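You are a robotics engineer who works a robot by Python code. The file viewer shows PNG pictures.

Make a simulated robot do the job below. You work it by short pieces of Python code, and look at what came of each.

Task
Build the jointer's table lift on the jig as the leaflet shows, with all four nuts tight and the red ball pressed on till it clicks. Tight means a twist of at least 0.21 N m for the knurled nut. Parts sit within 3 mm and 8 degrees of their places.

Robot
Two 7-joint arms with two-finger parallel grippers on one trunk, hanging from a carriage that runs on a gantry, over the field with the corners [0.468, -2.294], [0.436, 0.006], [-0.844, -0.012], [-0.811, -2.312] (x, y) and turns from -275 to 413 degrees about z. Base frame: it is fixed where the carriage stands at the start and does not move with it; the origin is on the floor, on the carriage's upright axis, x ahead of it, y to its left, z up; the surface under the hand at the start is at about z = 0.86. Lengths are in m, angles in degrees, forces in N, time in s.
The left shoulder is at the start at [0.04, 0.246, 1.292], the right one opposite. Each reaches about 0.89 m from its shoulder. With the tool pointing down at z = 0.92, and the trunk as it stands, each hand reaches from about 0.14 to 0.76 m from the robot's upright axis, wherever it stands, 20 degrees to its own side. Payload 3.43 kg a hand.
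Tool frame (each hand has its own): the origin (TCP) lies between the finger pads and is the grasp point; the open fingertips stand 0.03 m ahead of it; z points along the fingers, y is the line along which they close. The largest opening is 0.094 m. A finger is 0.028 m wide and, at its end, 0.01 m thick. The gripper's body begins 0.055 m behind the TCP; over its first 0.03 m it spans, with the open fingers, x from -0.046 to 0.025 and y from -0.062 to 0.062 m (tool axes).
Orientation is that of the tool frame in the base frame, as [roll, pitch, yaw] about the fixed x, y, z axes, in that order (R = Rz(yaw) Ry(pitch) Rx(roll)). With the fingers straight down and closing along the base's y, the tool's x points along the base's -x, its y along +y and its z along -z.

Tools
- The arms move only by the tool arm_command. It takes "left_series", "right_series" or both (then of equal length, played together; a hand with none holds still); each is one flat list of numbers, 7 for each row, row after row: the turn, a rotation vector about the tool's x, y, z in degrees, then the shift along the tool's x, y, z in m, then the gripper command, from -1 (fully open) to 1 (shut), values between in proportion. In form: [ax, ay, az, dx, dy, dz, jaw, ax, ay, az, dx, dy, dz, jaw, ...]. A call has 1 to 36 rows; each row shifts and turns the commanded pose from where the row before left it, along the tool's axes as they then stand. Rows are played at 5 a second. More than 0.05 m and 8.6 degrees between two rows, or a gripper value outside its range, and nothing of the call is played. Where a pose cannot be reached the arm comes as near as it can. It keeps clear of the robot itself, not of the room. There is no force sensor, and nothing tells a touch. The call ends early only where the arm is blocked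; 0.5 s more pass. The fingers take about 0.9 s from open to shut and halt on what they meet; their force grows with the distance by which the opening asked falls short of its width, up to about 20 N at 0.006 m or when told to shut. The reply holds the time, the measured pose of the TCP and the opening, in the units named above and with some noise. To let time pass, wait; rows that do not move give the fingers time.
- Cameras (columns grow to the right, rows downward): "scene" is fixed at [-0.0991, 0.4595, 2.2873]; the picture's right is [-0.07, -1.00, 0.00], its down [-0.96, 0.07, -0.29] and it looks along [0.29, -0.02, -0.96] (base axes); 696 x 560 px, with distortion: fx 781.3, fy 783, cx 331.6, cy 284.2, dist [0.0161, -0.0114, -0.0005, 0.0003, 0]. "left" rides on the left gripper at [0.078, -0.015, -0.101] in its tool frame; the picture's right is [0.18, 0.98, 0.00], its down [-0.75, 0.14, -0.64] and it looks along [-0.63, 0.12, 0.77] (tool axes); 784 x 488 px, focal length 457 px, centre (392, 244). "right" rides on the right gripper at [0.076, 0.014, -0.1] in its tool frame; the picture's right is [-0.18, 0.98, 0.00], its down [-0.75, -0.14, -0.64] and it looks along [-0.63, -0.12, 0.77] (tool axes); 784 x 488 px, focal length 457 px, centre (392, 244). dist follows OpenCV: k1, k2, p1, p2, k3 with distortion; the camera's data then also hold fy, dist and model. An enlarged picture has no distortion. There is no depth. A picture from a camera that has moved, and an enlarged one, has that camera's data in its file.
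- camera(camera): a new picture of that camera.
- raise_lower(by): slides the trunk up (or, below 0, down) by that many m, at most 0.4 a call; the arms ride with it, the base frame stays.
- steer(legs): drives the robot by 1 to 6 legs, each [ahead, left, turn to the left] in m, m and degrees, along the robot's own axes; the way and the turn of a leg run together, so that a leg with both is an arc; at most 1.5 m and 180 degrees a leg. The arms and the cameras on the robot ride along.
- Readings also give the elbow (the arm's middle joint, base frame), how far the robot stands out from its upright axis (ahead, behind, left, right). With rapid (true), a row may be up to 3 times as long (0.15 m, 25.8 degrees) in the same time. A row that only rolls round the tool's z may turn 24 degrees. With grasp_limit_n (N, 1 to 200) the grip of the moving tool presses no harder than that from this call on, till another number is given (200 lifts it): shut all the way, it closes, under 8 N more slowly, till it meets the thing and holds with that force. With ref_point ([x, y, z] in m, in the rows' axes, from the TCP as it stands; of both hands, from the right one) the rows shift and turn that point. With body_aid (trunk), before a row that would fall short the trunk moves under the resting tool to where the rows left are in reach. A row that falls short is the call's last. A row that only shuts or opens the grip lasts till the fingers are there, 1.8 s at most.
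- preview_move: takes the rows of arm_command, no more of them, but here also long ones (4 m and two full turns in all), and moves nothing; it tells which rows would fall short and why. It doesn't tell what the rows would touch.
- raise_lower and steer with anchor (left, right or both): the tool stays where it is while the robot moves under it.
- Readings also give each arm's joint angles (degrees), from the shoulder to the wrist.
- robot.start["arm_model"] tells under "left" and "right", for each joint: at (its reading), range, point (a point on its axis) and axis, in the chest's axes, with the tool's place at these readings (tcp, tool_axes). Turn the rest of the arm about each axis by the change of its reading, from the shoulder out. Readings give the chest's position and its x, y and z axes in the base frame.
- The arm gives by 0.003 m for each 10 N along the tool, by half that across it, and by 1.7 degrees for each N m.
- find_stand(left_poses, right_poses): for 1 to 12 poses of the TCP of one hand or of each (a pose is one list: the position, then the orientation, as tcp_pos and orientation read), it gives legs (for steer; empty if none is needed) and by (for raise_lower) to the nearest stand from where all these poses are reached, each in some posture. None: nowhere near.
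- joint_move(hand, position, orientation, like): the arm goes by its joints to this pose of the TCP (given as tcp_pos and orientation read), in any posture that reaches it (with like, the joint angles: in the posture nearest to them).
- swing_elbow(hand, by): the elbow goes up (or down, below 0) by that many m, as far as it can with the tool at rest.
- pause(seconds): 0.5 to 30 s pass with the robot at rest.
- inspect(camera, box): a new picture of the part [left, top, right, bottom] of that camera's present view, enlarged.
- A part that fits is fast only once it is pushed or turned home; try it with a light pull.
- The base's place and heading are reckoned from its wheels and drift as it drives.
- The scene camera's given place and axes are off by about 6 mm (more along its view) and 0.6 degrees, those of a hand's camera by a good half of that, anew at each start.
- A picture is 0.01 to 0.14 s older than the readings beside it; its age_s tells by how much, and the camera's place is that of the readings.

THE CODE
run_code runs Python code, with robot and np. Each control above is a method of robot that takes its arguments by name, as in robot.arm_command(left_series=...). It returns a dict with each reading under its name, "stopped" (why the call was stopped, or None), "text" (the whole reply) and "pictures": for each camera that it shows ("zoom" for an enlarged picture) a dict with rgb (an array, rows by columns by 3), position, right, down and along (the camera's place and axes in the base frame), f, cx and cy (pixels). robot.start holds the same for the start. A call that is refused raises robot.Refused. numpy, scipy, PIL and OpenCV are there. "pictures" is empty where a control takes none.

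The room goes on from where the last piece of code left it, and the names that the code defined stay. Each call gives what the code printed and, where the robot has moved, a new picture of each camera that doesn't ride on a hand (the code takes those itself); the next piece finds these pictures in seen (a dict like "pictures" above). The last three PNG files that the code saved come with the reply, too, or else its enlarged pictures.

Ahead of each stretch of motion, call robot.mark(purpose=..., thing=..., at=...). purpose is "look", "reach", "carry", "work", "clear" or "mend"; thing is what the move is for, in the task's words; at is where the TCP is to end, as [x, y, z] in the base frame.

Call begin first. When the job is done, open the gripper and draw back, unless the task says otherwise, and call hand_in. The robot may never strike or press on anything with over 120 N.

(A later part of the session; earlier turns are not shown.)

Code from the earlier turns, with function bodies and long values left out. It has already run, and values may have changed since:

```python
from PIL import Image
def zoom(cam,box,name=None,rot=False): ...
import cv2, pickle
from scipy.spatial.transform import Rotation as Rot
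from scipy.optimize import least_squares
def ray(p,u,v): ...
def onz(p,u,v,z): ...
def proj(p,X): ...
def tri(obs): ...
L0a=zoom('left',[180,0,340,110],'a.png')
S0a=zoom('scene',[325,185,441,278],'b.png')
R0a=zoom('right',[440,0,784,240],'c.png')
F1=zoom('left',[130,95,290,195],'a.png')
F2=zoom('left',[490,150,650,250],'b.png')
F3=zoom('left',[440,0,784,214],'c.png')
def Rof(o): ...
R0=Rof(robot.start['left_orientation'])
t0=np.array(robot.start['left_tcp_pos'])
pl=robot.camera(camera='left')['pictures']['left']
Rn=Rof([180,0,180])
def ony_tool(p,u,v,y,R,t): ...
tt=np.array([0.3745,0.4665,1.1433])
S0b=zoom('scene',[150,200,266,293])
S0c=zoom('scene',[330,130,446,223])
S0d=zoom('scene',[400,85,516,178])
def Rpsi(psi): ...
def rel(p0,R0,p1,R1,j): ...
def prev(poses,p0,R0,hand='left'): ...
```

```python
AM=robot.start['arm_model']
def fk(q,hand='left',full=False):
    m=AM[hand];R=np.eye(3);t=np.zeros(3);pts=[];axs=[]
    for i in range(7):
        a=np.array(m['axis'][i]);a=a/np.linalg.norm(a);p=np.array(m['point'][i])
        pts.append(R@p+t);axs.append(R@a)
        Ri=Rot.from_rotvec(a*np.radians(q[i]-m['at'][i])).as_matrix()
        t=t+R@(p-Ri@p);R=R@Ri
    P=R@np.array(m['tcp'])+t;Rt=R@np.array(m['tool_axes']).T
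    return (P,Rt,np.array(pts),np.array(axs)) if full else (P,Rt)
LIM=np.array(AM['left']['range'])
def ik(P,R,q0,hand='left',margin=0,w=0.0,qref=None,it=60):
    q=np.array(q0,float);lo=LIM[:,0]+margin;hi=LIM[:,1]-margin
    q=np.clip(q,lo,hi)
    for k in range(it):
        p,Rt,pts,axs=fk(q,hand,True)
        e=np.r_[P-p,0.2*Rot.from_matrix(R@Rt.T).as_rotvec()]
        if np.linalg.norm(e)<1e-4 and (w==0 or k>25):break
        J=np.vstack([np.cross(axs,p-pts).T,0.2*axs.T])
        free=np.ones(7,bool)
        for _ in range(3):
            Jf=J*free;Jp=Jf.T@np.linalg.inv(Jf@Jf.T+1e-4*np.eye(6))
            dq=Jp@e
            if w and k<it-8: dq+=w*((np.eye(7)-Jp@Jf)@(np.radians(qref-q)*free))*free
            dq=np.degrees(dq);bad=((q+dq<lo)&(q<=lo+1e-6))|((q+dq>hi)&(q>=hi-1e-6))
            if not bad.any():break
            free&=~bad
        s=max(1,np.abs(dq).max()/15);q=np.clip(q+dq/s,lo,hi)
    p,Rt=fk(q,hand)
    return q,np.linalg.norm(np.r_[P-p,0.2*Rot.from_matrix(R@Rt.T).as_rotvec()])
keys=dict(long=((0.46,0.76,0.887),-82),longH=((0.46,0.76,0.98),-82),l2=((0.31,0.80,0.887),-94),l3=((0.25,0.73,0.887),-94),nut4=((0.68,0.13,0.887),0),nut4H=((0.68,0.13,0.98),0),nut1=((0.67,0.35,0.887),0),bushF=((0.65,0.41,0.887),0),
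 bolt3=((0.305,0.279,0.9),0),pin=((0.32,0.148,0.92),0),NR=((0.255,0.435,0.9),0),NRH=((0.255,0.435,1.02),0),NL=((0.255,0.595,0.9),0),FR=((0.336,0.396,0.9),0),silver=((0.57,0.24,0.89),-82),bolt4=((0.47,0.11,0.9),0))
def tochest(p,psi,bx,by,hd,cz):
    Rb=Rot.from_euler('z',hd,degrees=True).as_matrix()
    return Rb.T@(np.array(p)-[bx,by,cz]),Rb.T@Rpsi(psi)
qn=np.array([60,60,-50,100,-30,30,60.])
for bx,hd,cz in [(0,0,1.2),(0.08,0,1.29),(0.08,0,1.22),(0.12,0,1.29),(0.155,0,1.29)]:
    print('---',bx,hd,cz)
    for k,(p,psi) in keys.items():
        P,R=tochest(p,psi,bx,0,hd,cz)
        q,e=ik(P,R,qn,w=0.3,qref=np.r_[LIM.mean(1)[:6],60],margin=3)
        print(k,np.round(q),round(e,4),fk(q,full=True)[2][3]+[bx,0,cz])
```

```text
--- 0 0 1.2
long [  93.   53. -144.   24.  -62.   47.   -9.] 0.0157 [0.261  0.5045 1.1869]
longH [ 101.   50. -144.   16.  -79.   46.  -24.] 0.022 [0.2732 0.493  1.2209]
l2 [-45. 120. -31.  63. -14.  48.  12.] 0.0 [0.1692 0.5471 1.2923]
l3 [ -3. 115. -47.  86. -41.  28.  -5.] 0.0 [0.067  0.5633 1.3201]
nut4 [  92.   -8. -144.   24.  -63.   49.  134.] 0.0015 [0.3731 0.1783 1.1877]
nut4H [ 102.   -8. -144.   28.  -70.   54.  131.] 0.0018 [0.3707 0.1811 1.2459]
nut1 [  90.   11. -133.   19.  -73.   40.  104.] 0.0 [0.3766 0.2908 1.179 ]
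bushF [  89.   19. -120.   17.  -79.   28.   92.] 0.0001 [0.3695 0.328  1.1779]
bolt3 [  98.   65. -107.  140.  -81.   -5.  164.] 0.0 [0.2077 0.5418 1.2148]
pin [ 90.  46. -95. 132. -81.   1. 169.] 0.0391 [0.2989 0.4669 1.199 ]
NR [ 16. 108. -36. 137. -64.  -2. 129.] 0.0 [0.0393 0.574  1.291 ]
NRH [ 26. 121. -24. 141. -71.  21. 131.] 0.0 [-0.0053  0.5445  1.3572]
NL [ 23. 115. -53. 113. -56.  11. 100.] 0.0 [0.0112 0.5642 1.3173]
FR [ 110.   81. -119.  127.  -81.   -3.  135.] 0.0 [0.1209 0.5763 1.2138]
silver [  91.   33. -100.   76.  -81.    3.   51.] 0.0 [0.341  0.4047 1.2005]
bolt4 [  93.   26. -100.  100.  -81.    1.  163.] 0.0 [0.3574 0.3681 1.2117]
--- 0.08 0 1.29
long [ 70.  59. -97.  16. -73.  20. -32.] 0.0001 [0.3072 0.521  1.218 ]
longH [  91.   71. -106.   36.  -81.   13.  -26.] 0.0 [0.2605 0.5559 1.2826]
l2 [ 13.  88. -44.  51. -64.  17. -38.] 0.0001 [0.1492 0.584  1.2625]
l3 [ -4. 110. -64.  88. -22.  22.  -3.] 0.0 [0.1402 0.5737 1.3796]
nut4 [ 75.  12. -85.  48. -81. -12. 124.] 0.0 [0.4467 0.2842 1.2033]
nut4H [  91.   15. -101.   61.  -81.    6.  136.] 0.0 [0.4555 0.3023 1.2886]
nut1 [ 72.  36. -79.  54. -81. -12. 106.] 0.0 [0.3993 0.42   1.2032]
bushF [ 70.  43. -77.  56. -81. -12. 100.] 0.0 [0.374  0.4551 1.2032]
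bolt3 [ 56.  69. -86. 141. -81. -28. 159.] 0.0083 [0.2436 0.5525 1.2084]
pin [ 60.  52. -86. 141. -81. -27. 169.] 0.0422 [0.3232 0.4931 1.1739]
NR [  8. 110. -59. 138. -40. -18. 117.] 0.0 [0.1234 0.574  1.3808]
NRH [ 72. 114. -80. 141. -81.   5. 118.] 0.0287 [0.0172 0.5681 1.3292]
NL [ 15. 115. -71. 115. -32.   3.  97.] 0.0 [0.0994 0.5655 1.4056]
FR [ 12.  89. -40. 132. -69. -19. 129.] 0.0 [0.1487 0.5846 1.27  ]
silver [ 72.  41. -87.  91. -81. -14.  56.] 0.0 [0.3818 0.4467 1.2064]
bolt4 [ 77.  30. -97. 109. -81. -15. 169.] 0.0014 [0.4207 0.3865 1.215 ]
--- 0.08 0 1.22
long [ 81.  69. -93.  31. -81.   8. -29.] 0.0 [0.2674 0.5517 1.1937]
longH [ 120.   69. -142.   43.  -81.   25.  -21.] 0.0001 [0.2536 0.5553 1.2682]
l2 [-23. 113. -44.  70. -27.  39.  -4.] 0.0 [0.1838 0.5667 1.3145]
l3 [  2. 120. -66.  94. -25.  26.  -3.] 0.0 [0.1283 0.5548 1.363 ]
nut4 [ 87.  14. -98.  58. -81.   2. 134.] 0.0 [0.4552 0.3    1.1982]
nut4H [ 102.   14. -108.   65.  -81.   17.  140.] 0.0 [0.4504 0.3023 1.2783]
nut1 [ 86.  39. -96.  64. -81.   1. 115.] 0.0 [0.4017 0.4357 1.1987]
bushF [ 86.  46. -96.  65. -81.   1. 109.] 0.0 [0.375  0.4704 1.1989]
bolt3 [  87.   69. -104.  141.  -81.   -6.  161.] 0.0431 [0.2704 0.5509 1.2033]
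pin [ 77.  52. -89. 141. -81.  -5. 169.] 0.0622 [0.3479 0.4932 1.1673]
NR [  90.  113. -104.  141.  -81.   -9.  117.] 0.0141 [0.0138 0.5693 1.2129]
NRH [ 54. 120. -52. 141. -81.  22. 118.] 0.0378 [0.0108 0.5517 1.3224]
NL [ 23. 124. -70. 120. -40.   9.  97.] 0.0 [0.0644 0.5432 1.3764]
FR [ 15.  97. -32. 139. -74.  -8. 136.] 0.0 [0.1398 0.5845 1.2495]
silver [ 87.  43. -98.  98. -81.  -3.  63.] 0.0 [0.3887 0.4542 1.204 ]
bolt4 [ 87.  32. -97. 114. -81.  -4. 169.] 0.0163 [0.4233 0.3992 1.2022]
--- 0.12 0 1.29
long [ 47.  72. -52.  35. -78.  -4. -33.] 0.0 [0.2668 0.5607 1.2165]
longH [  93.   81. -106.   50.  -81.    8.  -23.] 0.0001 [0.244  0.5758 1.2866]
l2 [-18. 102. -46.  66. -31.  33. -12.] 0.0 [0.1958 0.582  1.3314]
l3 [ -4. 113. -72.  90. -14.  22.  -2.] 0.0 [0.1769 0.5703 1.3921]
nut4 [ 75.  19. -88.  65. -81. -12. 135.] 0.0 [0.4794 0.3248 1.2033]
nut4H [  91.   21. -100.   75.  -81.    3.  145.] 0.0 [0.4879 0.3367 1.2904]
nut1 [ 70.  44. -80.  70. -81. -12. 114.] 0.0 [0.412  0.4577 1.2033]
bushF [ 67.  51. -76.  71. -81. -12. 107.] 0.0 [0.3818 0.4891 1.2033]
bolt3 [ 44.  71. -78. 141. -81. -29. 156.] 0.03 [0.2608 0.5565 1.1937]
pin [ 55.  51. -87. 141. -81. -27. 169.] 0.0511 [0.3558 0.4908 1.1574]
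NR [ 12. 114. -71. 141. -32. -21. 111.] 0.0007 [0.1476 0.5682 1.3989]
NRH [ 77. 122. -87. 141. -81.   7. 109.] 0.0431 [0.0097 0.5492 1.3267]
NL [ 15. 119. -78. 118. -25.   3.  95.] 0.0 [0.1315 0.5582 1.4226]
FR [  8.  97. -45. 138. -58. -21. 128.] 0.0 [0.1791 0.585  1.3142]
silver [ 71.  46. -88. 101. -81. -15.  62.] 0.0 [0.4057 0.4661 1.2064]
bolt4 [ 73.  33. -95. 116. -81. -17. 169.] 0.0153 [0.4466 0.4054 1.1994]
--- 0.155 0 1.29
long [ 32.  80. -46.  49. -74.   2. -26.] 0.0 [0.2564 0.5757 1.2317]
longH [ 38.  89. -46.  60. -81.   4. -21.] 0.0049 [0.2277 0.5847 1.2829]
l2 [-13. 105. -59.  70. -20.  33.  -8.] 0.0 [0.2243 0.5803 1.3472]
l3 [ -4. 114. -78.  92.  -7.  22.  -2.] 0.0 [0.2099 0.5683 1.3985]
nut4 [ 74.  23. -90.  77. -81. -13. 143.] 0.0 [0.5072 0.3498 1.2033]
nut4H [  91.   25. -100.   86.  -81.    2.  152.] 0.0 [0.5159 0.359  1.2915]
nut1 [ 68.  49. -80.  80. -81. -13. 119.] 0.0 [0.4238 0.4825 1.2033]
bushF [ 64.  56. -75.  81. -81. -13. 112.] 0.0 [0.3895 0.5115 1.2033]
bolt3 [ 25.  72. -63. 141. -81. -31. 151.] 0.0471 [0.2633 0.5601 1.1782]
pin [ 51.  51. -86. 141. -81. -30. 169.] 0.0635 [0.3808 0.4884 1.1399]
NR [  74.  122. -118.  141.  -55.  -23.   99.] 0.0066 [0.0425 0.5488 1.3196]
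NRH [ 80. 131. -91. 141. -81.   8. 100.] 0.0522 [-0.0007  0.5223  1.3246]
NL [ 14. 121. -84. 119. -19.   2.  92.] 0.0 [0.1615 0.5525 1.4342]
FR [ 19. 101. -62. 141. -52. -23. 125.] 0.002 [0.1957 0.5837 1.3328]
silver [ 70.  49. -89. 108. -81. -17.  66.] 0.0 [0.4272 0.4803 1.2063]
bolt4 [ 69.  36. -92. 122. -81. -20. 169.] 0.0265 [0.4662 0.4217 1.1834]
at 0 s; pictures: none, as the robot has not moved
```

```python
m=AM['left'];AX=np.array(m['axis']);AX/=np.linalg.norm(AX,axis=1)[:,None];PT=np.array(m['point']);AT=np.array(m['at'])
def fkb(Q):
    N=len(Q);R=np.tile(np.eye(3),(N,1,1));t=np.zeros((N,3));el=None
    for i in range(Q.shape[1]):
        if i==3: el=R@PT[3]+t
        Ri=Rot.from_rotvec(AX[i]*np.radians(Q[:,i]-AT[i])[:,None]).as_matrix()
        t=t+np.einsum('nij,nj->ni',R,PT[i]-Ri@PT[i]);R=R@Ri
    return R@np.array(m['tcp'])+t,R@np.array(m['tool_axes']).T,el
# shoulder-relative table over (j4,j5,j6)
g=np.stack(np.meshgrid(np.arange(2,144.1,2),np.arange(-84,84.1,3),np.arange(-115,115.1,2.5),indexing='ij'),-1).reshape(-1,3)
Q=np.c_[np.tile(AT[:3],(len(g),1)),g,np.full(len(g),AT[6])]
P,R,el=fkb(Q);S=PT[1]
sv=np.einsum('nji,nj->ni',R,S-P);hh=-sv[:,2];rr=np.hypot(sv[:,0],sv[:,1])
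def shoulder_angles(Rs):
    # Rs: rotation relative to the start posture's upper arm; returns both (j1,j2,j3) solutions
    R_at=Rot.from_rotvec(np.array([0,-1,0])*np.radians(AT[0])).as_matrix()@Rot.from_rotvec(np.array([1,0,0])*np.radians(AT[1])).as_matrix()@Rot.from_rotvec(np.array([0,0,1])*np.radians(AT[2])).as_matrix()
    e=Rot.from_matrix(Rs@R_at).as_euler('YXZ',degrees=True);e[:,0]*=-1
    e2=np.c_[e[:,0]+180,180-e[:,1],e[:,2]+180]
    w=lambda a,c:(a-c+180)%360-180+c
    for x in(e,e2): x[:,0]=w(x[:,0],52);x[:,1]=w(x[:,1],62);x[:,2]=w(x[:,2],0)
    return e,e2
def postures(p,bx,by,hd,cz,tol=0.006):
    Pc,_=tochest(p,0,bx,by,hd,cz);d=S-Pc
    i=np.where((abs(hh-d[2])<tol)&(abs(rr-np.hypot(d[0],d[1]))<tol))[0]
    if len(i)==0:return np.zeros((0,7)),np.zeros((0,3))
    v=sv[i]@Rn.T;ps=np.arctan2(d[1],d[0])-np.arctan2(v[:,1],v[:,0])
    Rt=Rot.from_euler('z',ps[:,None]).as_matrix()@Rn
    Rs=Rt@R[i].transpose(0,2,1)
    e,e2=shoulder_angles(Rs);E=np.einsum('nij,nj->ni',Rs,el[i]-S)+S
    j7=AT[6]-np.degrees(ps)-hd;j7=(j7+180)%360-180
    return np.r_[np.c_[e,g[i],j7],np.c_[e2,g[i],j7]],np.r_[E,E]
def marg(Qs): return np.minimum(Qs[:,:6]-LIM[:6,0],LIM[:6,1]-Qs[:,:6]).min(1)
Qs,E=postures((0.373,0.4664,1.142),0,0,0,1.2927);print(Qs[np.argmin(abs(Qs-AT).sum(1))])
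for k in ('long','nut4','NR','bolt3'):
    Qs,E=postures(keys[k][0],0.04,0,0,1.27);ok=marg(Qs)>0;Qs=Qs[ok];E=E[ok];o=np.argsort(Qs[:,4]+Qs[:,5]*0.5)
    print(k,len(Qs))
    for i in o[::max(1,len(o)//10)]:print('  ',np.round(Qs[i]),E[i],round(marg(Qs[i:i+1])[0]))
```

```text
[ -9.6119 114.3974  12.9125 116.     -81.      22.5    122.6344]
long 178
   [ 44.  52.  29.  22. -63. -80.   5.] [ 0.1955  0.523  -0.1221] 20
   [ 37.  45.  43.  34. -51. -90.  -8.] [ 0.1936  0.502  -0.1635] 25
   [ 56.  56.  11.   8. -57. -70.   1.] [ 0.212   0.529  -0.0785] 6
   [ 37.  43.  43.  38. -33. -92. -25.] [ 0.1999  0.4915 -0.1733] 22
   [  79.   54. -130.   18.  -63.   42.   67.] [ 0.2497  0.5072 -0.0604] 16
   [  76.   51. -134.   12.  -60.   50.   69.] [ 0.2578  0.4956 -0.078 ] 10
   [ 37.  38.  37.  44.  18. -95. -69.] [ 0.214   0.4684 -0.19  ] 20
   [ 39.  38.  33.  42.  36. -95. -84.] [ 0.2227  0.4669 -0.1834] 20
   [  52.   40.   33.   24.   54.  -82. -103.] [ 0.2532  0.4755 -0.133 ] 22
   [  64.   44.   36.    8.   57.  -70. -108.] [ 0.26    0.4935 -0.0785] 6
   [ 89.  48. 145.  34.  51.  42. 172.] [ 0.2527  0.5102 -0.0279] 2
nut4 423
   [ 57.  -2.  -4.  32. -78. -88.  82.] [ 0.342   0.2292 -0.1556] 6
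   [ 67.   1. -32.  22. -81. -60.  93.] [ 0.3616  0.235  -0.1103] 3
   [ 74.  -1. -60.  16. -81. -32. 100.] [ 0.3697  0.2159 -0.0781] 3
   [ 78.  -2. -81.  16. -81. -12. 106.] [ 0.3712  0.2033 -0.0648] 3
   [  80.   -7. -104.   12.  -78.   10.  111.] [ 0.3671  0.1766 -0.0623] 6
   [  89.    1. -128.   40.  -63.   28.  136.] [ 0.3788  0.2261 -0.0231] 19
   [ 51. -12. -16.  40.  66. -95. -47.] [ 0.3152  0.1657 -0.1831] 11
   [ 65. -21.  20.  22.  81. -62. -70.] [ 0.3426  0.1369 -0.1104] 2
   [ 73. -20.  57.  16.  81. -30. -79.] [ 0.3578  0.1524 -0.0769] 3
   [  88.  -23.  123.   38.   66.   25. -111.] [ 0.3617  0.139  -0.0278] 0
   [ 80. -11. 107.   6.  78.  18. -88.] [ 0.3717  0.2094 -0.0662] 4
NR 64
   [-63.  71.  44. 134. -81. -20. 117.] [-0.0276  0.5743 -0.0595] 3
   [  80.  103. -107.  136.  -69.  -18.  120.] [-0.0059  0.5833 -0.0016] 8
   [ 11. 107. -49. 136. -51. -12. 122.] [0.0453 0.5767 0.0806] 8
   [-11. 114. -36. 136. -39. -12. 124.] [0.0873 0.5637 0.1126] 8
   [-33. 132. -31. 136. -15. -10. 129.] [0.1802 0.5077 0.1664] 8
   [141.  38. 147. 138.  -3. -10. 132.] [0.2233 0.4662 0.1836] 0
   [135.  31. 145. 138.   6. -10. 134.] [0.2562 0.4349 0.1827] 2
   [129.  22. 141. 138.  18. -10. 136.] [0.2951 0.3903 0.1728] 6
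   [112.   6. 133. 136.  42. -12. 142.] [0.3578 0.3066 0.1052] 8
   [101.  -2. 125. 136.  57. -15. 144.] [0.3763 0.2581 0.05  ] 8
   [ 90.  -9. 115. 136.  72. -18. 146.] [ 0.3789  0.2198 -0.0121] 8
bolt3 17
   [ 69.  68. -93. 140. -81. -22. 161.] [ 0.1857  0.5481 -0.0579] 3
   [  75.   67. -101.  140.  -78.  -22.  161.] [ 0.1912  0.5474 -0.0465] 4
   [  80.   67. -103.  140.  -78.  -20.  161.] [ 0.1949  0.5469 -0.0359] 4
   [  85.   67. -110.  140.  -75.  -20.  161.] [ 0.2003  0.5453 -0.0244] 4
   [  90.   65. -117.  140.  -72.  -20.  161.] [ 0.206   0.5429 -0.0131] 4
   [  95.   64. -123.  140.  -69.  -20.  161.] [ 0.2119  0.5397 -0.002 ] 4
   [  99.   63. -129.  140.  -66.  -20.  162.] [0.2181 0.5359 0.0089] 4
   [ 103.   61. -134.  140.  -63.  -20.  162.] [0.2246 0.5313 0.0195] 4
   [ 109.   58. -140.  140.  -60.  -18.  162.] [0.2313 0.5244 0.0415] 4
   [ 112.   56. -144.  140.  -57.  -18.  163.] [0.2376 0.5182 0.0517] 3
   [-64. 128.  30. 140. -51. -18. 163.] [0.2506 0.5037 0.071 ] 2
   [-62. 128.  28. 142. -51. -18. 165.] [0.2488 0.503  0.0786] 2
   [-63. 130.  27. 140. -48. -18. 164.] [0.2572 0.4955 0.0801] 3
   [-61. 131.  25. 142. -48. -18. 165.] [0.2551 0.4946 0.088 ] 2
   [-60. 133.  23. 142. -45. -18. 165.] [0.2615 0.4855 0.0969] 2
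   [-58. 136.  20. 142. -42. -18. 166.] [0.2678 0.4758 0.1054] 2
   [-58. 138.  18. 142. -39. -18. 166.] [0.2741 0.4654 0.1135] 2
at 0 s; pictures: none, as the robot has not moved
```

```python
pts=dict(long=(0.46,0.76,0.887),longH=(0.45,0.74,0.95),l2=(0.31,0.80,0.887),l3=(0.25,0.73,0.887),nut4=(0.68,0.13,0.887),nut4H=(0.67,0.13,0.95),nut1=(0.67,0.35,0.887),
 bolt3=(0.305,0.279,0.91),bolt3H=(0.31,0.285,0.98),pin=(0.32,0.148,0.92),pinH=(0.33,0.15,0.98),NR=(0.255,0.435,0.9),NRH=(0.255,0.435,1.01),NLH=(0.255,0.595,1.01),FRH=(0.336,0.396,1.01))
def best(p,bx,hd,cz):
    Qs,E=postures(p,bx,0,hd,cz,0.005)
    if len(Qs)==0:return -9,None
    mg=marg(Qs);mg[(Qs[:,4]>10)|(Qs[:,0]<10)|(Qs[:,2]>50)]=-9
    i=np.argmax(mg);return mg[i],Qs[i]
print(list(pts))
for hd in (0,15,30):
  for dx in (0,0.03,0.06):
    bx=dx+0.04-(0.04*np.cos(np.radians(hd))-0.246*np.sin(np.radians(hd)))
    for cz in (1.24,1.29,1.34,1.39):
        print(hd,round(bx,3),cz,[int(best(p,bx,hd,cz)[0]) for p in pts.values()])
```

```text
['long', 'longH', 'l2', 'l3', 'nut4', 'nut4H', 'nut1', 'bolt3', 'bolt3H', 'pin', 'pinH', 'NR', 'NRH', 'NLH', 'FRH']
0 0.0 1.24 [25, 15, 15, 27, 19, 15, 25, 6, 2, 10, 8, 10, 4, 22, -5]
0 0.0 1.29 [24, 24, 24, 30, 19, 19, 28, 12, 6, 16, 12, 16, 6, 27, 3]
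0 0.0 1.34 [-9, 27, 27, -4, 16, 20, 30, 18, 10, 21, 16, -9, 10, 32, 8]
0 0.0 1.39 [-9, 30, 22, 41, -9, 19, -9, 24, 16, 24, 20, 28, 14, 33, 15]
0 0.03 1.24 [25, 9, 13, 36, 18, 18, 18, 2, -9, 6, 3, 8, 0, 22, -9]
0 0.03 1.29 [27, 15, 24, 39, 21, 18, 24, 6, 0, 10, 6, 12, 2, 25, 0]
0 0.03 1.34 [28, 27, 31, 39, 21, 20, 32, 14, 6, 16, 10, 18, 6, 30, 8]
0 0.03 1.39 [-9, 30, 28, 42, 18, 22, 32, 20, 12, 21, 16, -4, 12, 34, 12]
0 0.06 1.24 [20, 9, 12, 36, 21, 19, 20, -9, -9, 0, -9, 4, -9, 18, 2]
0 0.06 1.29 [28, 15, 22, 42, 21, 21, 21, 2, -9, 6, 2, 10, -9, 24, -9]
0 0.06 1.34 [30, 21, 33, 48, 22, 21, 25, 10, 0, 12, 6, 16, 2, 28, -8]
0 0.06 1.39 [22, 30, 34, 11, 23, 23, 36, 18, 8, 20, 12, 2, 8, 32, 12]
15 0.065 1.24 [25, 15, 16, 12, 5, 5, 23, 6, 2, 10, 8, 9, -9, 3, 6]
15 0.065 1.29 [24, 24, 25, 21, 6, 6, 24, 12, 6, 16, 12, 15, 2, 3, 12]
15 0.065 1.34 [-9, 27, 32, 28, 4, 7, 22, 18, 10, 21, 16, 22, 6, 6, 14]
15 0.065 1.39 [-9, 30, 28, 34, -9, 6, -9, 24, 16, 23, 21, 28, 14, 15, 19]
15 0.095 1.24 [25, 12, 17, 9, 9, 13, 18, 2, -9, 6, 4, 6, -9, 15, 8]
15 0.095 1.29 [27, 16, 22, 9, 8, 12, 23, 6, 0, 10, 6, 12, -9, 15, 10]
15 0.095 1.34 [28, 24, 32, 27, 8, 10, 26, 14, 6, 16, 12, 18, -4, 15, 9]
15 0.095 1.39 [-9, 30, 35, 36, 6, 9, 24, 20, 12, 21, 16, 26, 10, 18, 18]
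15 0.125 1.24 [20, 12, 15, -6, 16, 18, 21, -9, -9, 0, -9, 4, -9, 22, 2]
15 0.125 1.29 [28, 15, 21, -9, 14, 18, 21, 2, -9, 6, 2, -9, -9, 24, 4]
15 0.125 1.34 [32, 21, 29, 30, 12, 17, 24, 10, 0, 12, 6, 16, 2, 24, 8]
15 0.125 1.39 [22, 30, 35, 36, 11, 15, 28, 18, 8, 20, 12, 22, 8, 27, 14]
30 0.128 1.24 [25, 20, 20, 18, -5, -7, 12, 6, 3, 10, 8, 12, 6, 3, 14]
30 0.128 1.29 [8, 24, 28, 21, -5, -5, 12, 12, 6, 14, 10, 18, 8, 6, 16]
30 0.128 1.34 [-9, 27, 30, 27, -7, -4, 11, 18, 10, 20, 16, 21, 12, 12, 18]
30 0.128 1.39 [-9, 26, 22, 30, -9, -3, -9, 21, 16, 21, 20, 29, 16, 18, 21]
30 0.158 1.24 [25, 12, 18, 9, -3, 2, 18, 2, -9, 4, 2, 8, 2, -5, 9]
30 0.158 1.29 [27, 20, 25, 21, -2, 0, 15, 8, 0, 10, 6, 14, 4, 3, 10]
30 0.158 1.34 [12, 27, 32, 21, -1, -1, 15, 14, 6, 16, 10, 20, 8, 10, 14]
30 0.158 1.39 [-9, 30, 28, 32, -2, 0, 14, 20, 12, 21, 16, 26, 12, 15, 16]
30 0.188 1.24 [25, 14, 18, 15, 5, 7, 18, -9, -9, 0, -9, 6, -9, -9, 4]
30 0.188 1.29 [28, 18, 22, 21, 3, 6, 21, 4, -9, 6, 0, 10, 0, -7, 6]
30 0.188 1.34 [30, 22, 32, 27, 1, 6, 21, 10, 2, 12, 6, 18, 4, 9, 10]
30 0.188 1.39 [-9, 32, 34, 33, 2, 4, 19, 18, 8, 18, 12, 24, 10, 16, 14]
at 0 s; pictures: none, as the robot has not moved
```

```python
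from scipy.ndimage import map_coordinates, gaussian_filter, gaussian_filter1d
def samp(p,X,sig=1.0):
    key='_g%g'%sig
    if key not in p: p[key]=np.stack([gaussian_filter(p['rgb'][...,c].astype(np.float32),sig) for c in range(3)],-1)
    uv=proj(p,X);sh=uv.shape[:-1];uv=uv.reshape(-1,2)-PIXOFF
    out=np.stack([map_coordinates(p[key][...,c],[uv[:,1],uv[:,0]],order=1,cval=np.nan) for c in range(3)],-1)
    return out.reshape(*sh,3)
PIXOFF=0.5
def edges(p,X,N,w,pol=0,sig=1.0,n=61):
    s=np.linspace(-w,w,n);I=samp(p,X[:,None,:]+s[None,:,None]*N[:,None,:],sig)
    d=np.gradient(I,axis=1)
    G=np.linalg.norm(d,axis=-1) if pol==0 else np.maximum(pol*d.sum(-1),0)/1.7
    G=np.nan_to_num(G);k=np.clip(G.argmax(1),1,n-2);r=np.arange(len(X))
    a,b,c=G[r,k-1],G[r,k],G[r,k+1];den=a-2*b+c
    off=np.clip(np.where(abs(den)>1e-9,0.5*(a-c)/np.where(abs(den)>1e-9,den,1),0),-1,1)
    ok=(k>1)&(k<n-2)&~np.isnan(I).any((1,2))
    return s[k]+off*(s[1]-s[0]),b*ok
def circ(c,r,n=72,a0=0,a1=360):
    a=np.radians(np.linspace(a0,a1,n,endpoint=False));N=np.c_[np.cos(a),np.sin(a),0*a];return np.asarray(c)+r*N,N
def fitcirc(p,c,r,w=0.0015,pol=0,fixr=False,arc=(0,360),sig=1.0):
    c=np.array(c,float)
    for ww in (w,w*0.6,w*0.35):
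        X,N=circ(c,r,90,*arc);s,g=edges(p,X,N,ww,pol,sig);ok=g>0.2*np.percentile(g,75)
        Y=(X+s[:,None]*N)[ok]
        f=lambda x:np.hypot(Y[:,0]-x[0],Y[:,1]-x[1])-(r if fixr else x[2])
        so=least_squares(f,[c[0],c[1],r],loss='cauchy',f_scale=ww*0.12,x_scale=1e-3);c[:2]=so.x[:2]
        if not fixr:r=so.x[2]
    return c,r,float(np.median(abs(so.fun))),int(ok.sum())
def rect(c,yaw,a,b,n=16,frac=0.8,sides=(0,1,2,3)):
    X=[];N=[];K=[]
    for k in sides:
        t=np.radians(yaw+90*k);u=np.array([np.cos(t),np.sin(t),0]);v=np.array([-u[1],u[0],0]);h,l=(a/2,b/2) if k%2==0 else (b/2,a/2)
        for s in np.linspace(-frac,frac,n):X.append(np.asarray(c)+u*h+v*s*l);N.append(u);K.append(k)
    return np.array(X),np.array(N),np.array(K)
def fitrect(p,c,yaw,a,b=None,w=0.0015,pol=0,fix=False,sides=(0,1,2,3),frac=0.8,n=24,sig=1.0):
    c=np.array(c,float);sq=b is None;b=b or a
    for ww in (w,w*0.6,w*0.35):
        X,N,K=rect(c,yaw,a,b,n,frac,sides);s,g=edges(p,X,N,ww,pol,sig);ok=g>0.15*np.percentile(g,75)
        Y=(X+s[:,None]*N)[ok];K=K[ok]
        def f(x):
            t=x[2]*50+K*np.pi/2;aa,bb=(a,b) if fix else ((x[3],x[3]) if sq else x[3:5])
            return np.r_[(Y[:,0]-x[0])*np.cos(t)+(Y[:,1]-x[1])*np.sin(t)-np.where(K%2==0,aa,bb)/2,1e-3*(x-x0)]
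        x0=np.array([c[0],c[1],np.radians(yaw)/50,a,b])
        so=least_squares(f,x0,loss='cauchy',f_scale=ww*0.12,x_scale=1e-3);x=so.x;c[:2]=x[:2];yaw=np.degrees(x[2]*50)
        if not fix:a=x[3];b=x[3] if sq else x[4]
    return c,yaw,a,b,float(np.median(abs(so.fun))),int(ok.sum())
def draw(p,sets,name,rot=False):
    im=p['rgb'].copy()
    for X in sets:
        for u,v in proj(p,np.atleast_2d(X))-PIXOFF:
            if abs(u)<5000 and abs(v)<5000: cv2.circle(im,(int(round(u*16)),int(round(v*16))),14,(0,255,255),-1,cv2.LINE_AA,4)
    im=Image.fromarray(im)
    (im.rotate(180) if rot else im).save(name);return np.array(im)
# check the pixel convention with the zoom's own data
print(F1['f'],F1['cx'],F1['cy'],(392-130)*4.9,(S0a['cx'],S0a['f']))
for nm,hd,tip,c1,c2 in [('b2',(237,131),(134,234),(166,82),(271,68)),('b1',(505,310),(443,431),(441,268),(540,253))]:
    A=onz(L0a,*c1,0.87);B=onz(L0a,*c2,0.87);print(nm,A,B,np.linalg.norm(A-B),np.degrees(np.arctan2(*(B-A)[1::-1])))
    yaw=np.degrees(np.arctan2(*(B-A)[1::-1]));print(fitrect(L0a,onz(L0a,*hd,0.87),yaw,0.02))
    print([onz(L0a,*tip,z) for z in (0.91,0.915,0.92,0.925)])
S0e=zoom('scene',[290,250,406,343])
for c in ((0.3362,0.3957,0.88),(0.255,0.4346,0.88)):
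    f=fitrect(S0e,c,0,0.021,0.021,w=0.002);print(f)
draw(S0e,[rect(*f[:4])[0]],'a.png');
```

```text
2230.8 1280.2 727.1 1283.8000000000002 (39.7, 4690.0)
b2 [0.412 0.332 0.87 ] [0.4065 0.3497 0.87  ] 0.01852181735285185 107.4341451791126
(array([0.4177, 0.3437, 0.87  ]), np.float64(108.6842727871829), np.float64(0.01784289191350836), np.float64(0.01784289191350836), 2.5668300083941595e-05, 80)
[array([0.4237, 0.3382, 0.91  ]), array([0.4218, 0.3399, 0.915 ]), array([0.4199, 0.3416, 0.92  ]), array([0.418 , 0.3433, 0.925 ])]
b1 [0.4348 0.3786 0.87  ] [0.4288 0.396  0.87  ] 0.01839675833152211 108.84525505213303
(array([0.4403, 0.3906, 0.87  ]), np.float64(109.83623388954861), np.float64(0.01785900507919638), np.float64(0.01785900507919638), 1.8673551423732497e-05, 77)
[array([0.4473, 0.3872, 0.91  ]), array([0.4451, 0.3882, 0.915 ]), array([0.4428, 0.3891, 0.92  ]), array([0.4405, 0.3901, 0.925 ])]
(array([0.3355, 0.3956, 0.88  ]), np.float64(0.8452017968508615), np.float64(0.021330399540277746), np.float64(0.02128320494816474), 3.805536394766752e-05, 96)
(array([0.2547, 0.4345, 0.88  ]), np.float64(0.8140333996054266), np.float64(0.021227900040096524), np.float64(0.02132220932170868), 3.79443018441155e-05, 96)
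at 0 s; pictures: a.png
```

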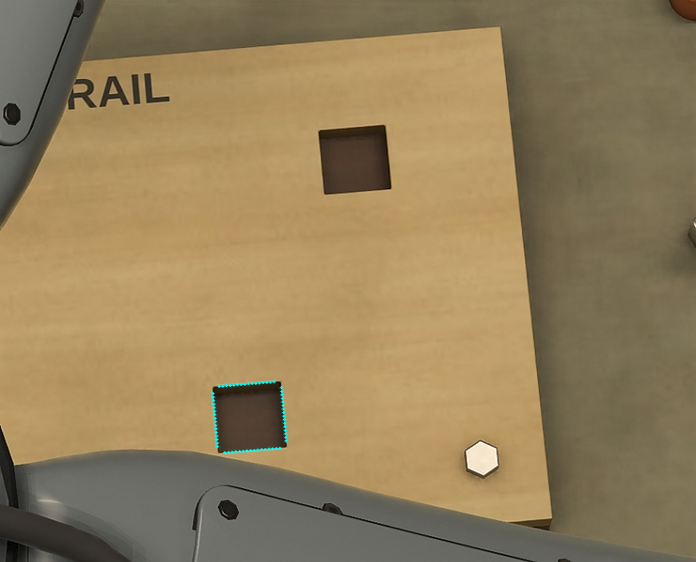

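```python
P,R=tochest((0.44,0.39,1.01),19.8,0,0,0,1.2927)
for qq in ([85,60,-105,115,-75,-10,150],[95,60,-120,115,-70,-10,150],[100,60,-125,115,-65,0,150]):
    q1,e=ik(P,R,qq);print(np.round(q1,1),e,fk(q1,full=True)[2][3])
q1,e=ik(P,R,[95,60,-120,115,-70,-10,150])
for s in np.linspace(0,1,11):
    p,Rt,pts_,_=fk(AT+(q1-AT)*s,full=True);print(round(s,1),p+[0,0,1.2927],np.round(np.degrees(np.arccos(-Rt[2,2])),1),pts_[3])
print(prev([((0.36,-0.2,1.165),0)],robot.start['right_tcp_pos'],Rn,'right')['text'])
print(prev([((0.38,-0.25,1.165),-20)],robot.start['right_tcp_pos'],Rn,'right')['text'])
```

```text
[  97.4   66.5 -102.2  106.7  -84.     1.3  149.7] 2.1809100833110182e-06 [0.2025 0.5447 0.0144]
[ 106.8   65.3 -114.5  107.5  -79.2    3.9  150.8] 3.4585753102996504e-06 [0.2039 0.5421 0.0359]
[ 112.4   64.1 -122.   108.   -76.     5.6  151.6] 2.5767145475399396e-06 [0.2051 0.5394 0.0501]
0.0 [0.3733 0.4663 1.1434] 0.0 [0.0962 0.5512 0.1398]
0.1 [0.358  0.4917 1.1254] 3.2 [0.0684 0.5651 0.1151]
0.2 [0.3481 0.501  1.0999] 6.9 [0.0516 0.5755 0.0847]
0.3 [0.3458 0.4956 1.0712] 10.6 [0.047  0.5822 0.0525]
0.4 [0.351  0.4785 1.044 ] 13.9 [0.0541 0.5853 0.0226]
0.5 [0.3621 0.4538 1.0213] 16.1 [ 0.0715  0.5849 -0.0014]
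0.6 [0.3765 0.4265 1.0052] 16.8 [ 0.0966  0.5812 -0.0165]
0.7 [0.3922 0.4019 0.9959] 15.7 [ 0.1261  0.5747 -0.0206]
0.8 [0.4081 0.385  0.9933] 12.5 [ 0.1562  0.5657 -0.0129]
0.9 [0.424  0.3801 0.9976] 7.2 [0.1833 0.5547 0.0064]
1.0 [0.44 0.39 1.01] 0.0 [0.2039 0.5421 0.0359]
right hand would fall short: row 1 (row 1: joint 3, 7 at its end (1 is at the shoulder); short by 0.055 m and 0.0 degrees; the last pose is in reach with the trunk moved by -0.05 m; with body_aid the robot looks for a place from which the rows are in reach)
every row is in reach
at 0 s; pictures: scene
```

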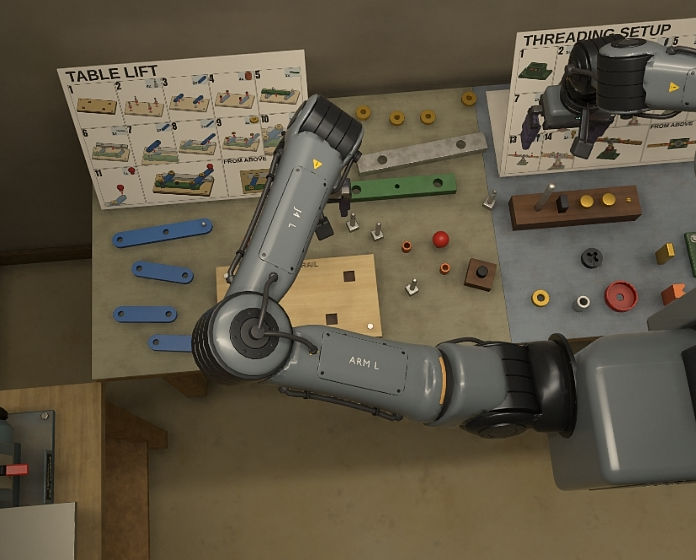

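```python
def tiles(cam,n=3):
    W,H=(784,488);out=[]
    for i in range(n):
        for j in range(n):
            if j==n-1 and n>2: continue
            out.append(zoom(cam,[i*W/n,j*H/n,(i+1)*W/n,(j+1)*H/n]))
    return out
V={}
V['L0']=dict(full=pl,tiles=tiles('left',4),extra=[L0a,F1,F2,F3])
V['R0']=dict(full=robot.camera(camera='right')['pictures']['right'],tiles=tiles('right',3))
LOG=[]
def rec(r,tag=''):
    p=robot.camera(camera='left')['pictures']['left']
    LOG.append(dict(tag=tag,t=r['time'],tcp=np.array(r['left_tcp_pos']),R=Rof(r['left_orientation']),q=np.array(r['left_joint angles']),w=r['left_gripper_width'],cam={k:v for k,v in p.items() if k!='rgb'},chest=r.get('chest position')))
    print(tag,'t',r['time'],'stopped',r['stopped'],'tcp',r['left_tcp_pos'],r['left_orientation'],'w',r['left_gripper_width'],'q',r['left_joint angles'],'chest',r.get('chest position'))
    return p
robot.mark(purpose='reach',thing='first bolt',at=[0.44,0.39,0.92])
r=robot.joint_move(hand='left',position=[0.44,0.39,1.01],orientation=[180,0,-160.2],like=[106.8,65.3,-114.5,107.5,-79.2,3.9,150.8])
print(r['text']);p=rec(r,'hover b1');Image.fromarray(p['rgb']).rotate(180).save('a.png')
L=LOG[-1];print(L['R'].T@(p['position']-L['tcp']),L['R'].T@p['right'],L['R'].T@p['along'])
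```

```text
time: 4.7
left_tcp_pos: [0.4399, 0.3901, 1.0114]
left_orientation: [-179.9, 0.2, -160.2]
left_gripper_width: 0.0938
left_joint angles: [106.5, 65.5, -113.6, 107.5, -79.8, 3.8, 150.8]
left_elbow: [0.203, 0.5423, 1.3251]
right_tcp_pos: [0.4588, 0.0603, 1.1649]
right_orientation: [180.0, 0.1, -180.0]
right_gripper_width: 0.0941
right_joint angles: [134.6, -5.7, -122.9, 89.6, -51.7, 44.5, -172.4]
right_elbow: [0.2895, -0.1862, 1.5134]
trunk travel left (down, up): [-0.525, 0.256]
robot x, y, heading: [0.0017, -0.0015, 0.2]
stands out: [0.507, 0.094, 0.62, 0.309]
chest position: [0.0009, 0.0003, 1.2908]
chest axes: [[1.0, 0.0, 0.0002], [0.0, 1.0, 0.0], [-0.0002, 0.0, 1.0]]
hover b1 t 4.7 stopped None tcp [0.4399, 0.3901, 1.0114] [-179.9, 0.2, -160.2] w 0.0938 q [106.5, 65.5, -113.6, 107.5, -79.8, 3.8, 150.8] chest [0.0009, 0.0003, 1.2908]
[ 0.076  -0.0159 -0.1017] [ 0.1832  0.9832 -0.0022] [-0.6312  0.1193  0.7663]
at 5 s; pictures: scene, a.png
```

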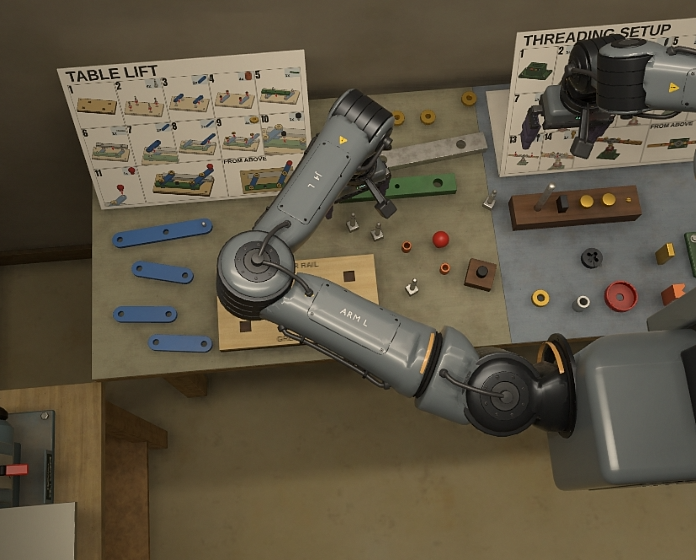

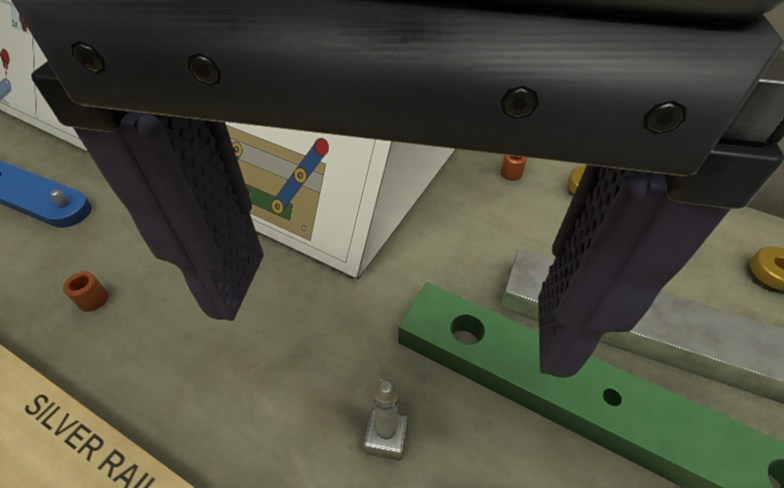

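```python
CAL=dict(left=np.zeros(6),right=np.zeros(6),scene=np.zeros(6))
VIEW={};OBS=[];PTS={};DV={}
def Rc(p): return np.stack([p['right'],p['down'],p['along']],1)
def orth(R):
    u,s,vt=np.linalg.svd(R);return u@vt
def corpose(pos,R,x): return pos+R@x[3:],R@Rot.from_rotvec(x[:3]).as_matrix()
def cor(p,cam='left',dv=None):
    pos,R=corpose(p['position'],orth(Rc(p)),CAL[cam]+(0 if dv is None else dv));q=dict(p);q.update(position=pos,right=R[:,0],down=R[:,1],along=R[:,2]);return q
def newview(name,cam='left',p=None):
    global CUR
    p=p or robot.camera(camera=cam)['pictures'][cam]
    VIEW[name]=dict(cam=cam,pos=p['position'].copy(),R=orth(Rc(p)),p=p,tiles=[])
    if cam=='left':CUR=name
    return cor(p,cam)
def vc(view,p=None): v=VIEW[view];return cor(p or v['p'],v['cam'],DV.get(view))
def look(view,X,rad,live=True):
    v=VIEW[view];q=vc(view);uv=proj(q,X);W,H=v['p']['rgb'].shape[1::-1]
    if live:
        h=max(rad*q['f']/((np.asarray(X)-q['position'])@q['along']),H/12);w=h*W/H
        w=min(w,W/2);h=min(h,H/2)
        u0=np.clip(uv[0]-w,0,W-2*w);v0=np.clip(uv[1]-h,0,H-2*h)
        z=zoom(v['cam'],[u0,v0,min(W,u0+2*w+1),min(H,v0+2*h+1)]);return vc(view,z)
    best=None
    for t in v['tiles']+[v['p']]:
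        t=vc(view,t);uv=proj(t,X);h=rad*t['f']/((np.asarray(X)-t['position'])@t['along'])*0.6
        if h<uv[0]<W-h and h<uv[1]<H-h and (best is None or t['f']>best['f']):best=t
    return best
TH=[]
def thumb(p,X,label):
    uv=proj(p,X);c=(uv.max(0)+uv.min(0))/2;h=max((uv.max(0)-uv.min(0)).max()*0.85,12);s=130/h
    sg=-1 if p['rgb'].shape[1]==784 else 1
    M=np.array([[sg*s,0,130-sg*s*(c[0]-.5)],[0,sg*s,130-sg*s*(c[1]-.5)]]);im=cv2.warpAffine(p['rgb'],M,(260,260),flags=cv2.INTER_LINEAR)
    for u,v in (uv-c)*s*sg+130: cv2.circle(im,(int(u*16),int(v*16)),14,(0,255,255),-1,cv2.LINE_AA,4)
    cv2.putText(im,label,(3,14),0,0.45,(255,255,0),1,cv2.LINE_AA);TH.append(im)
def montage(name='m.png'):
    n=len(TH)
    if not n:return
    c=min(n,4);rws=-(-n//c);M=np.zeros((260*rws,260*c,3),np.uint8)
    for i,t in enumerate(TH):M[260*(i//c):260*(i//c+1),260*(i%c):260*(i%c+1)]=t
    Image.fromarray(M).save(name);TH.clear()
def addobs(view,name,q,c,sig=None):
    d=Rc(q).T@(c-q['position']);OBS[:]=[o for o in OBS if not(o[0]==view and o[1]==name)]
    OBS.append((view,name,d[:2]/d[2],sig or (0.0001 if VIEW[view]['cam']!='scene' else 0.00015)/d[2]));PTS.setdefault(name,c.copy())
def mc(view,name,c,r,w=0.0015,pol=0,fixr=False,arc=(0,360),live=True,add=True,sig=1.5):
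    q=look(view,c,r*1.8+w,live);c,r,res,n=fitcirc(q,c,r,w,pol,fixr,arc,sig)
    thumb(q,circ(c,r,36,*arc)[0],view+' '+name);print(view,name,np.round(c,4),'d %.2f res %.3f n %d'%(2e3*r,1e3*res,n))
    if add:addobs(view,name,q,c)
    return c
def ms(view,name,c,yaw,a,b=None,w=0.0015,pol=0,fix=False,sides=(0,1,2,3),live=True,add=True,frac=0.8,sig=1.5):
    q=look(view,c,max(a,b or a)*1.1,live);c,yaw,a,b,res,n=fitrect(q,c,yaw,a,b,w,pol,fix,sides,frac,sig=sig)
    thumb(q,rect(c,yaw,a,b,9,frac,sides)[0],view+' '+name);print(view,name,np.round(c,4),'yaw %.2f a %.2f b %.2f res %.3f n %d'%(yaw,1e3*a,1e3*b,1e3*res,n))
    if add:addobs(view,name,q,c)
    return c,yaw
def px(view,u,v,z,rot=True):
    q=vc(view)
    if rot and VIEW[view]['cam']!='scene':u,v=784-u,488-v
    return onz(q,u,v,z)
newview('L0',p=V['L0']['full']);VIEW['L0']['tiles']=V['L0']['tiles']+V['L0']['extra']
newview('R0','right',V['R0']['full']);VIEW['R0']['tiles']=V['R0']['tiles']
newview('S','scene');newview('L1')
mc('L0','b1tip',onz(L0a,443,431,.925),.0023,.001,-1,live=False);mc('L0','b2tip',onz(L0a,134,234,.925),.0023,.001,-1,live=False)
mc('L0','gL',onz(F1,671,261,.878),.0095,live=False);mc('L0','gC',onz(F1,211,193,.878),.0043,live=False);mc('L0','gR',px('L0',75,119,.878,False),.0095,.002,live=False)
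mc('L0','bushC',onz(F3,231,214,.88),.0056,.001,1,live=False)
mc('L1','b1tip',px('L1',386,384,.925),.0023,.001,-1);mc('L1','gL',px('L1',467,328,.878),.0095);mc('L1','gC',px('L1',612,397,.878),.0043);mc('L1','bushC',px('L1',81,284,.88),.0056,.001,1)
montage()
zoom('left',[330,0,470,130],'a.png',True);
```

```text
L0 b1tip [0.4406 0.3902 0.925 ] d 4.70 res 0.058 n 90
L0 b2tip [0.4181 0.3434 0.925 ] d 4.58 res 0.053 n 90
L0 gL [0.5103 0.3782 0.878 ] d 19.61 res 0.036 n 90
L0 gC [0.5117 0.2972 0.878 ] d 9.45 res 0.034 n 90
L0 gR [0.5128 0.2161 0.878 ] d 18.35 res 0.219 n 69
L0 bushC [0.4177 0.5979 0.88  ] d 12.37 res 0.036 n 90
L1 b1tip [0.4408 0.3919 0.925 ] d 5.56 res 0.069 n 63
L1 gL [0.5108 0.3789 0.878 ] d 19.96 res 0.038 n 90
L1 gC [0.5122 0.2967 0.878 ] d 9.73 res 0.029 n 90
L1 bushC [0.417  0.6003 0.88  ] d 10.97 res 0.020 n 90
at 5 s; pictures: m.png, a.png
```

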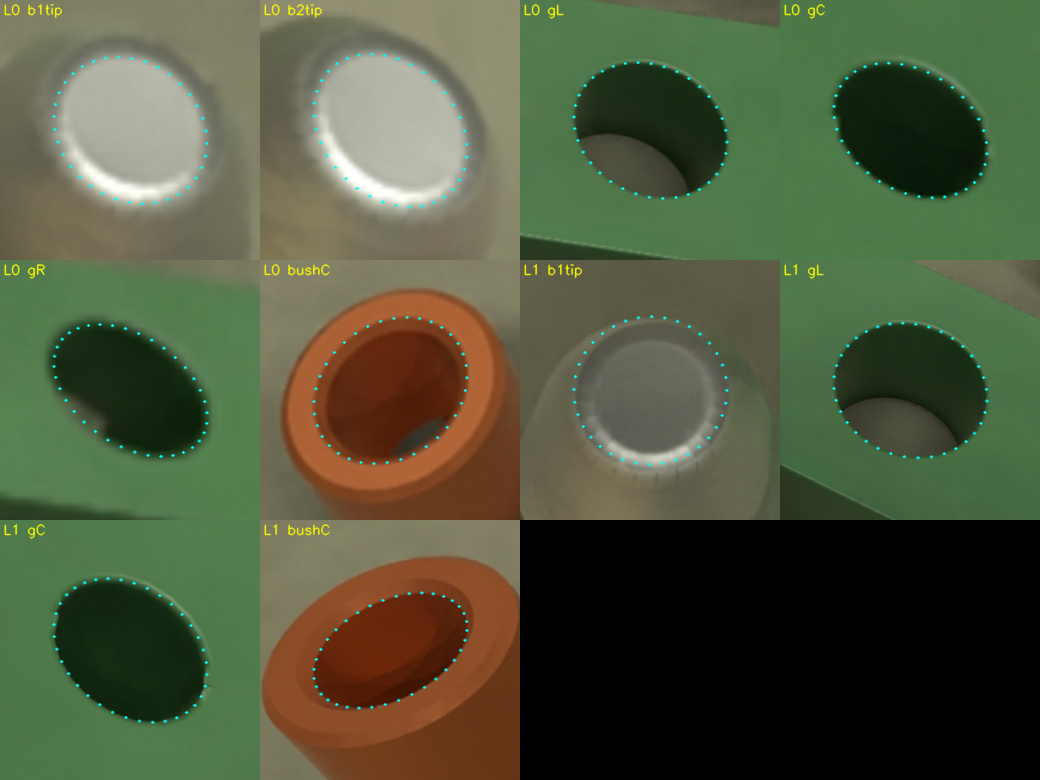

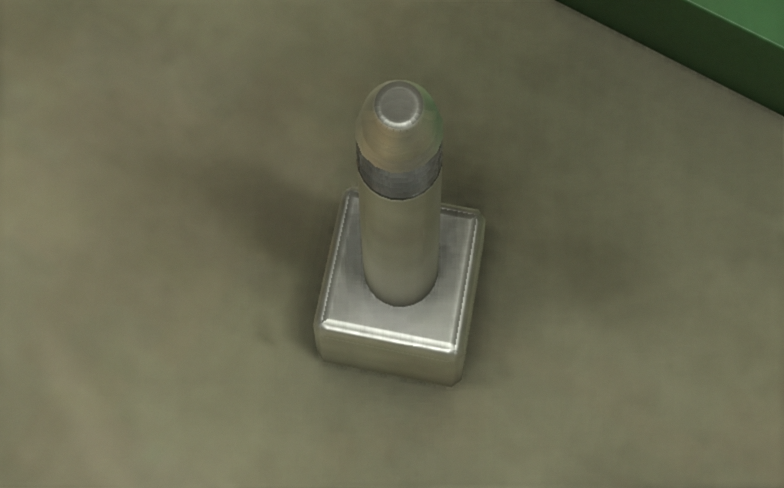

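```python
def BA(sv_t=0.0002,sv_r=0.03,verbose=True,same=(),fixz={}):
    cnt={}
    for o in OBS:cnt[o[1]]=cnt.get(o[1],0)+1
    names=[n for n in cnt if cnt[n]>1];obs=[o for o in OBS if o[1] in names];views=sorted({o[0] for o in obs if VIEW[o[0]]['cam']!='scene'})
    cams=['left','right','scene'];pi={n:i for i,n in enumerate(names)};vi={v:i for i,v in enumerate(views)}
    ic=np.array([cams.index(VIEW[o[0]]['cam']) for o in obs]);iv=np.array([vi.get(o[0],len(views)) for o in obs]);ip=np.array([pi[o[1]] for o in obs])
    POS=np.array([VIEW[o[0]]['pos'] for o in obs]);RR=np.array([VIEW[o[0]]['R'] for o in obs]);U=np.array([o[2] for o in obs]);SG=np.array([o[3] for o in obs])
    pr=np.array([[np.radians(.3)]*3+[.003]*3]*2+[[np.radians(.6)]*3+[.006,.006,.012]]);pv=np.array([np.radians(sv_r)]*3+[sv_t]*3)
    def un(x):return x[:18].reshape(3,6),x[18:18+6*len(views)].reshape(-1,6),x[18+6*len(views):].reshape(-1,3)
    def ro(x):
        C,D,X=un(x);c=C[ic]+np.r_[D,np.zeros((1,6))][iv]
        pos=POS+np.einsum('nij,nj->ni',RR,c[:,3:]);R=RR@Rot.from_rotvec(c[:,:3]).as_matrix();d=np.einsum('nji,nj->ni',R,X[ip]-pos)
        return (d[:,:2]/d[:,2:]-U)/SG[:,None],d[:,2]
    def f(x):
        C,D,X=un(x);e=ro(x)[0];e=e/(1+(e**2).sum(1,keepdims=True)/9)**.25
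        ex=[(X[pi[a],2]-X[pi[b],2])/1e-4 for g_ in same for a,b in zip([n for n in g_ if n in pi],[n for n in g_ if n in pi][1:])]
        ex+=[(X[pi[a],2]-z)/1e-4 for a,z in fixz.items() if a in pi]
        return np.r_[e.ravel(),(C/pr).ravel(),(D/pv).ravel(),ex]
    x0=np.r_[np.array([CAL[c] for c in cams]).ravel(),np.zeros(6*len(views)),np.array([PTS[n] for n in names]).ravel()]
    so=least_squares(f,x0,x_scale=1e-3,method='lm');C,D,X=un(so.x);sd=np.sqrt(np.diag(np.linalg.inv(so.jac.T@so.jac)))
    for i,c in enumerate(cams):CAL[c]=C[i].copy()
    for v in views:DV[v]=D[vi[v]].copy()
    for n in names:PTS[n]=X[pi[n]].copy()
    e,dep=ro(so.x);em=np.linalg.norm(e,axis=1)*SG*dep*1e3
    print('cost',round(2*so.cost,1),'nobs',len(obs),'rms mm',np.round(np.sqrt((em**2).mean()),3),'worst',[(obs[i][0],obs[i][1],round(em[i],2)) for i in np.argsort(-em)[:4]])
    print('left cal deg',np.degrees(C[0,:3]),'mm',C[0,3:]*1e3,'sd',np.degrees(sd[:3]),sd[3:6]*1e3)
    if verbose:
        print('scene',np.degrees(C[2,:3]),C[2,3:]*1e3)
        for n in names:print('  ',n,PTS[n],cnt[n])
        print({v:np.round(np.r_[np.degrees(DV[v][:3]),DV[v][3:]*1e3],2).tolist() for v in views})
mc('L0','bushC',PTS['bushC'],.0062,.0005,1,live=False);mc('L1','bushC',[0.4172,0.6000,0.88],.0062,.0005,0)
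mc('L1','b1tip',[0.4408,0.3915,0.925],.0021,.0004,-1)
mc('L0','pinT',onz(F2,594,33,.88),.0018,.0008,-1,live=False)
mc('L0','lkM',onz(F3,564,355,.868),.0055,live=False);mc('L0','l1R',onz(F3,626,105,.868),.0055,live=False)
for n,u,v,z,r_ in [('gR',410,393,.878,.01),('gC',268,405,.878,.005),('gL',126,416,.878,.01),('sL',216,313,.878,.01),('sR',490,259,.878,.01)]:
    mc('S',n,onz(vc('S'),320+u/3.48,70+v/3.48,z),r_,.002,add=n in('gR','sR','gC'))
montage()
Image.fromarray(seen['scene']['rgb']).resize((1392,1120)).crop((150,380,950,780)).save('a.png')
```

```text
L0 bushC [0.4177 0.5979 0.88  ] d 12.37 res 0.040 n 80
L1 bushC [0.417  0.6003 0.88  ] d 11.01 res 0.024 n 53
L1 b1tip [0.4404 0.3917 0.925 ] d 4.70 res 0.028 n 90
L0 pinT [0.46  0.682 0.88 ] d 4.43 res 0.068 n 89
L0 lkM [0.4521 0.7581 0.868 ] d 11.46 res 0.048 n 90
L0 l1R [0.3599 0.7217 0.868 ] d 11.60 res 0.054 n 90
S gR [0.5142 0.2076 0.878 ] d 19.46 res 0.053 n 90
S gC [0.5128 0.2878 0.878 ] d 9.35 res 0.073 n 90
S gL [0.5105 0.3692 0.878 ] d 20.69 res 0.229 n 54
S sL [0.571  0.3118 0.878 ] d 19.63 res 0.093 n 63
S sR [0.5933 0.1527 0.878 ] d 19.44 res 0.067 n 90
at 5 s; pictures: m.png, a.png
```

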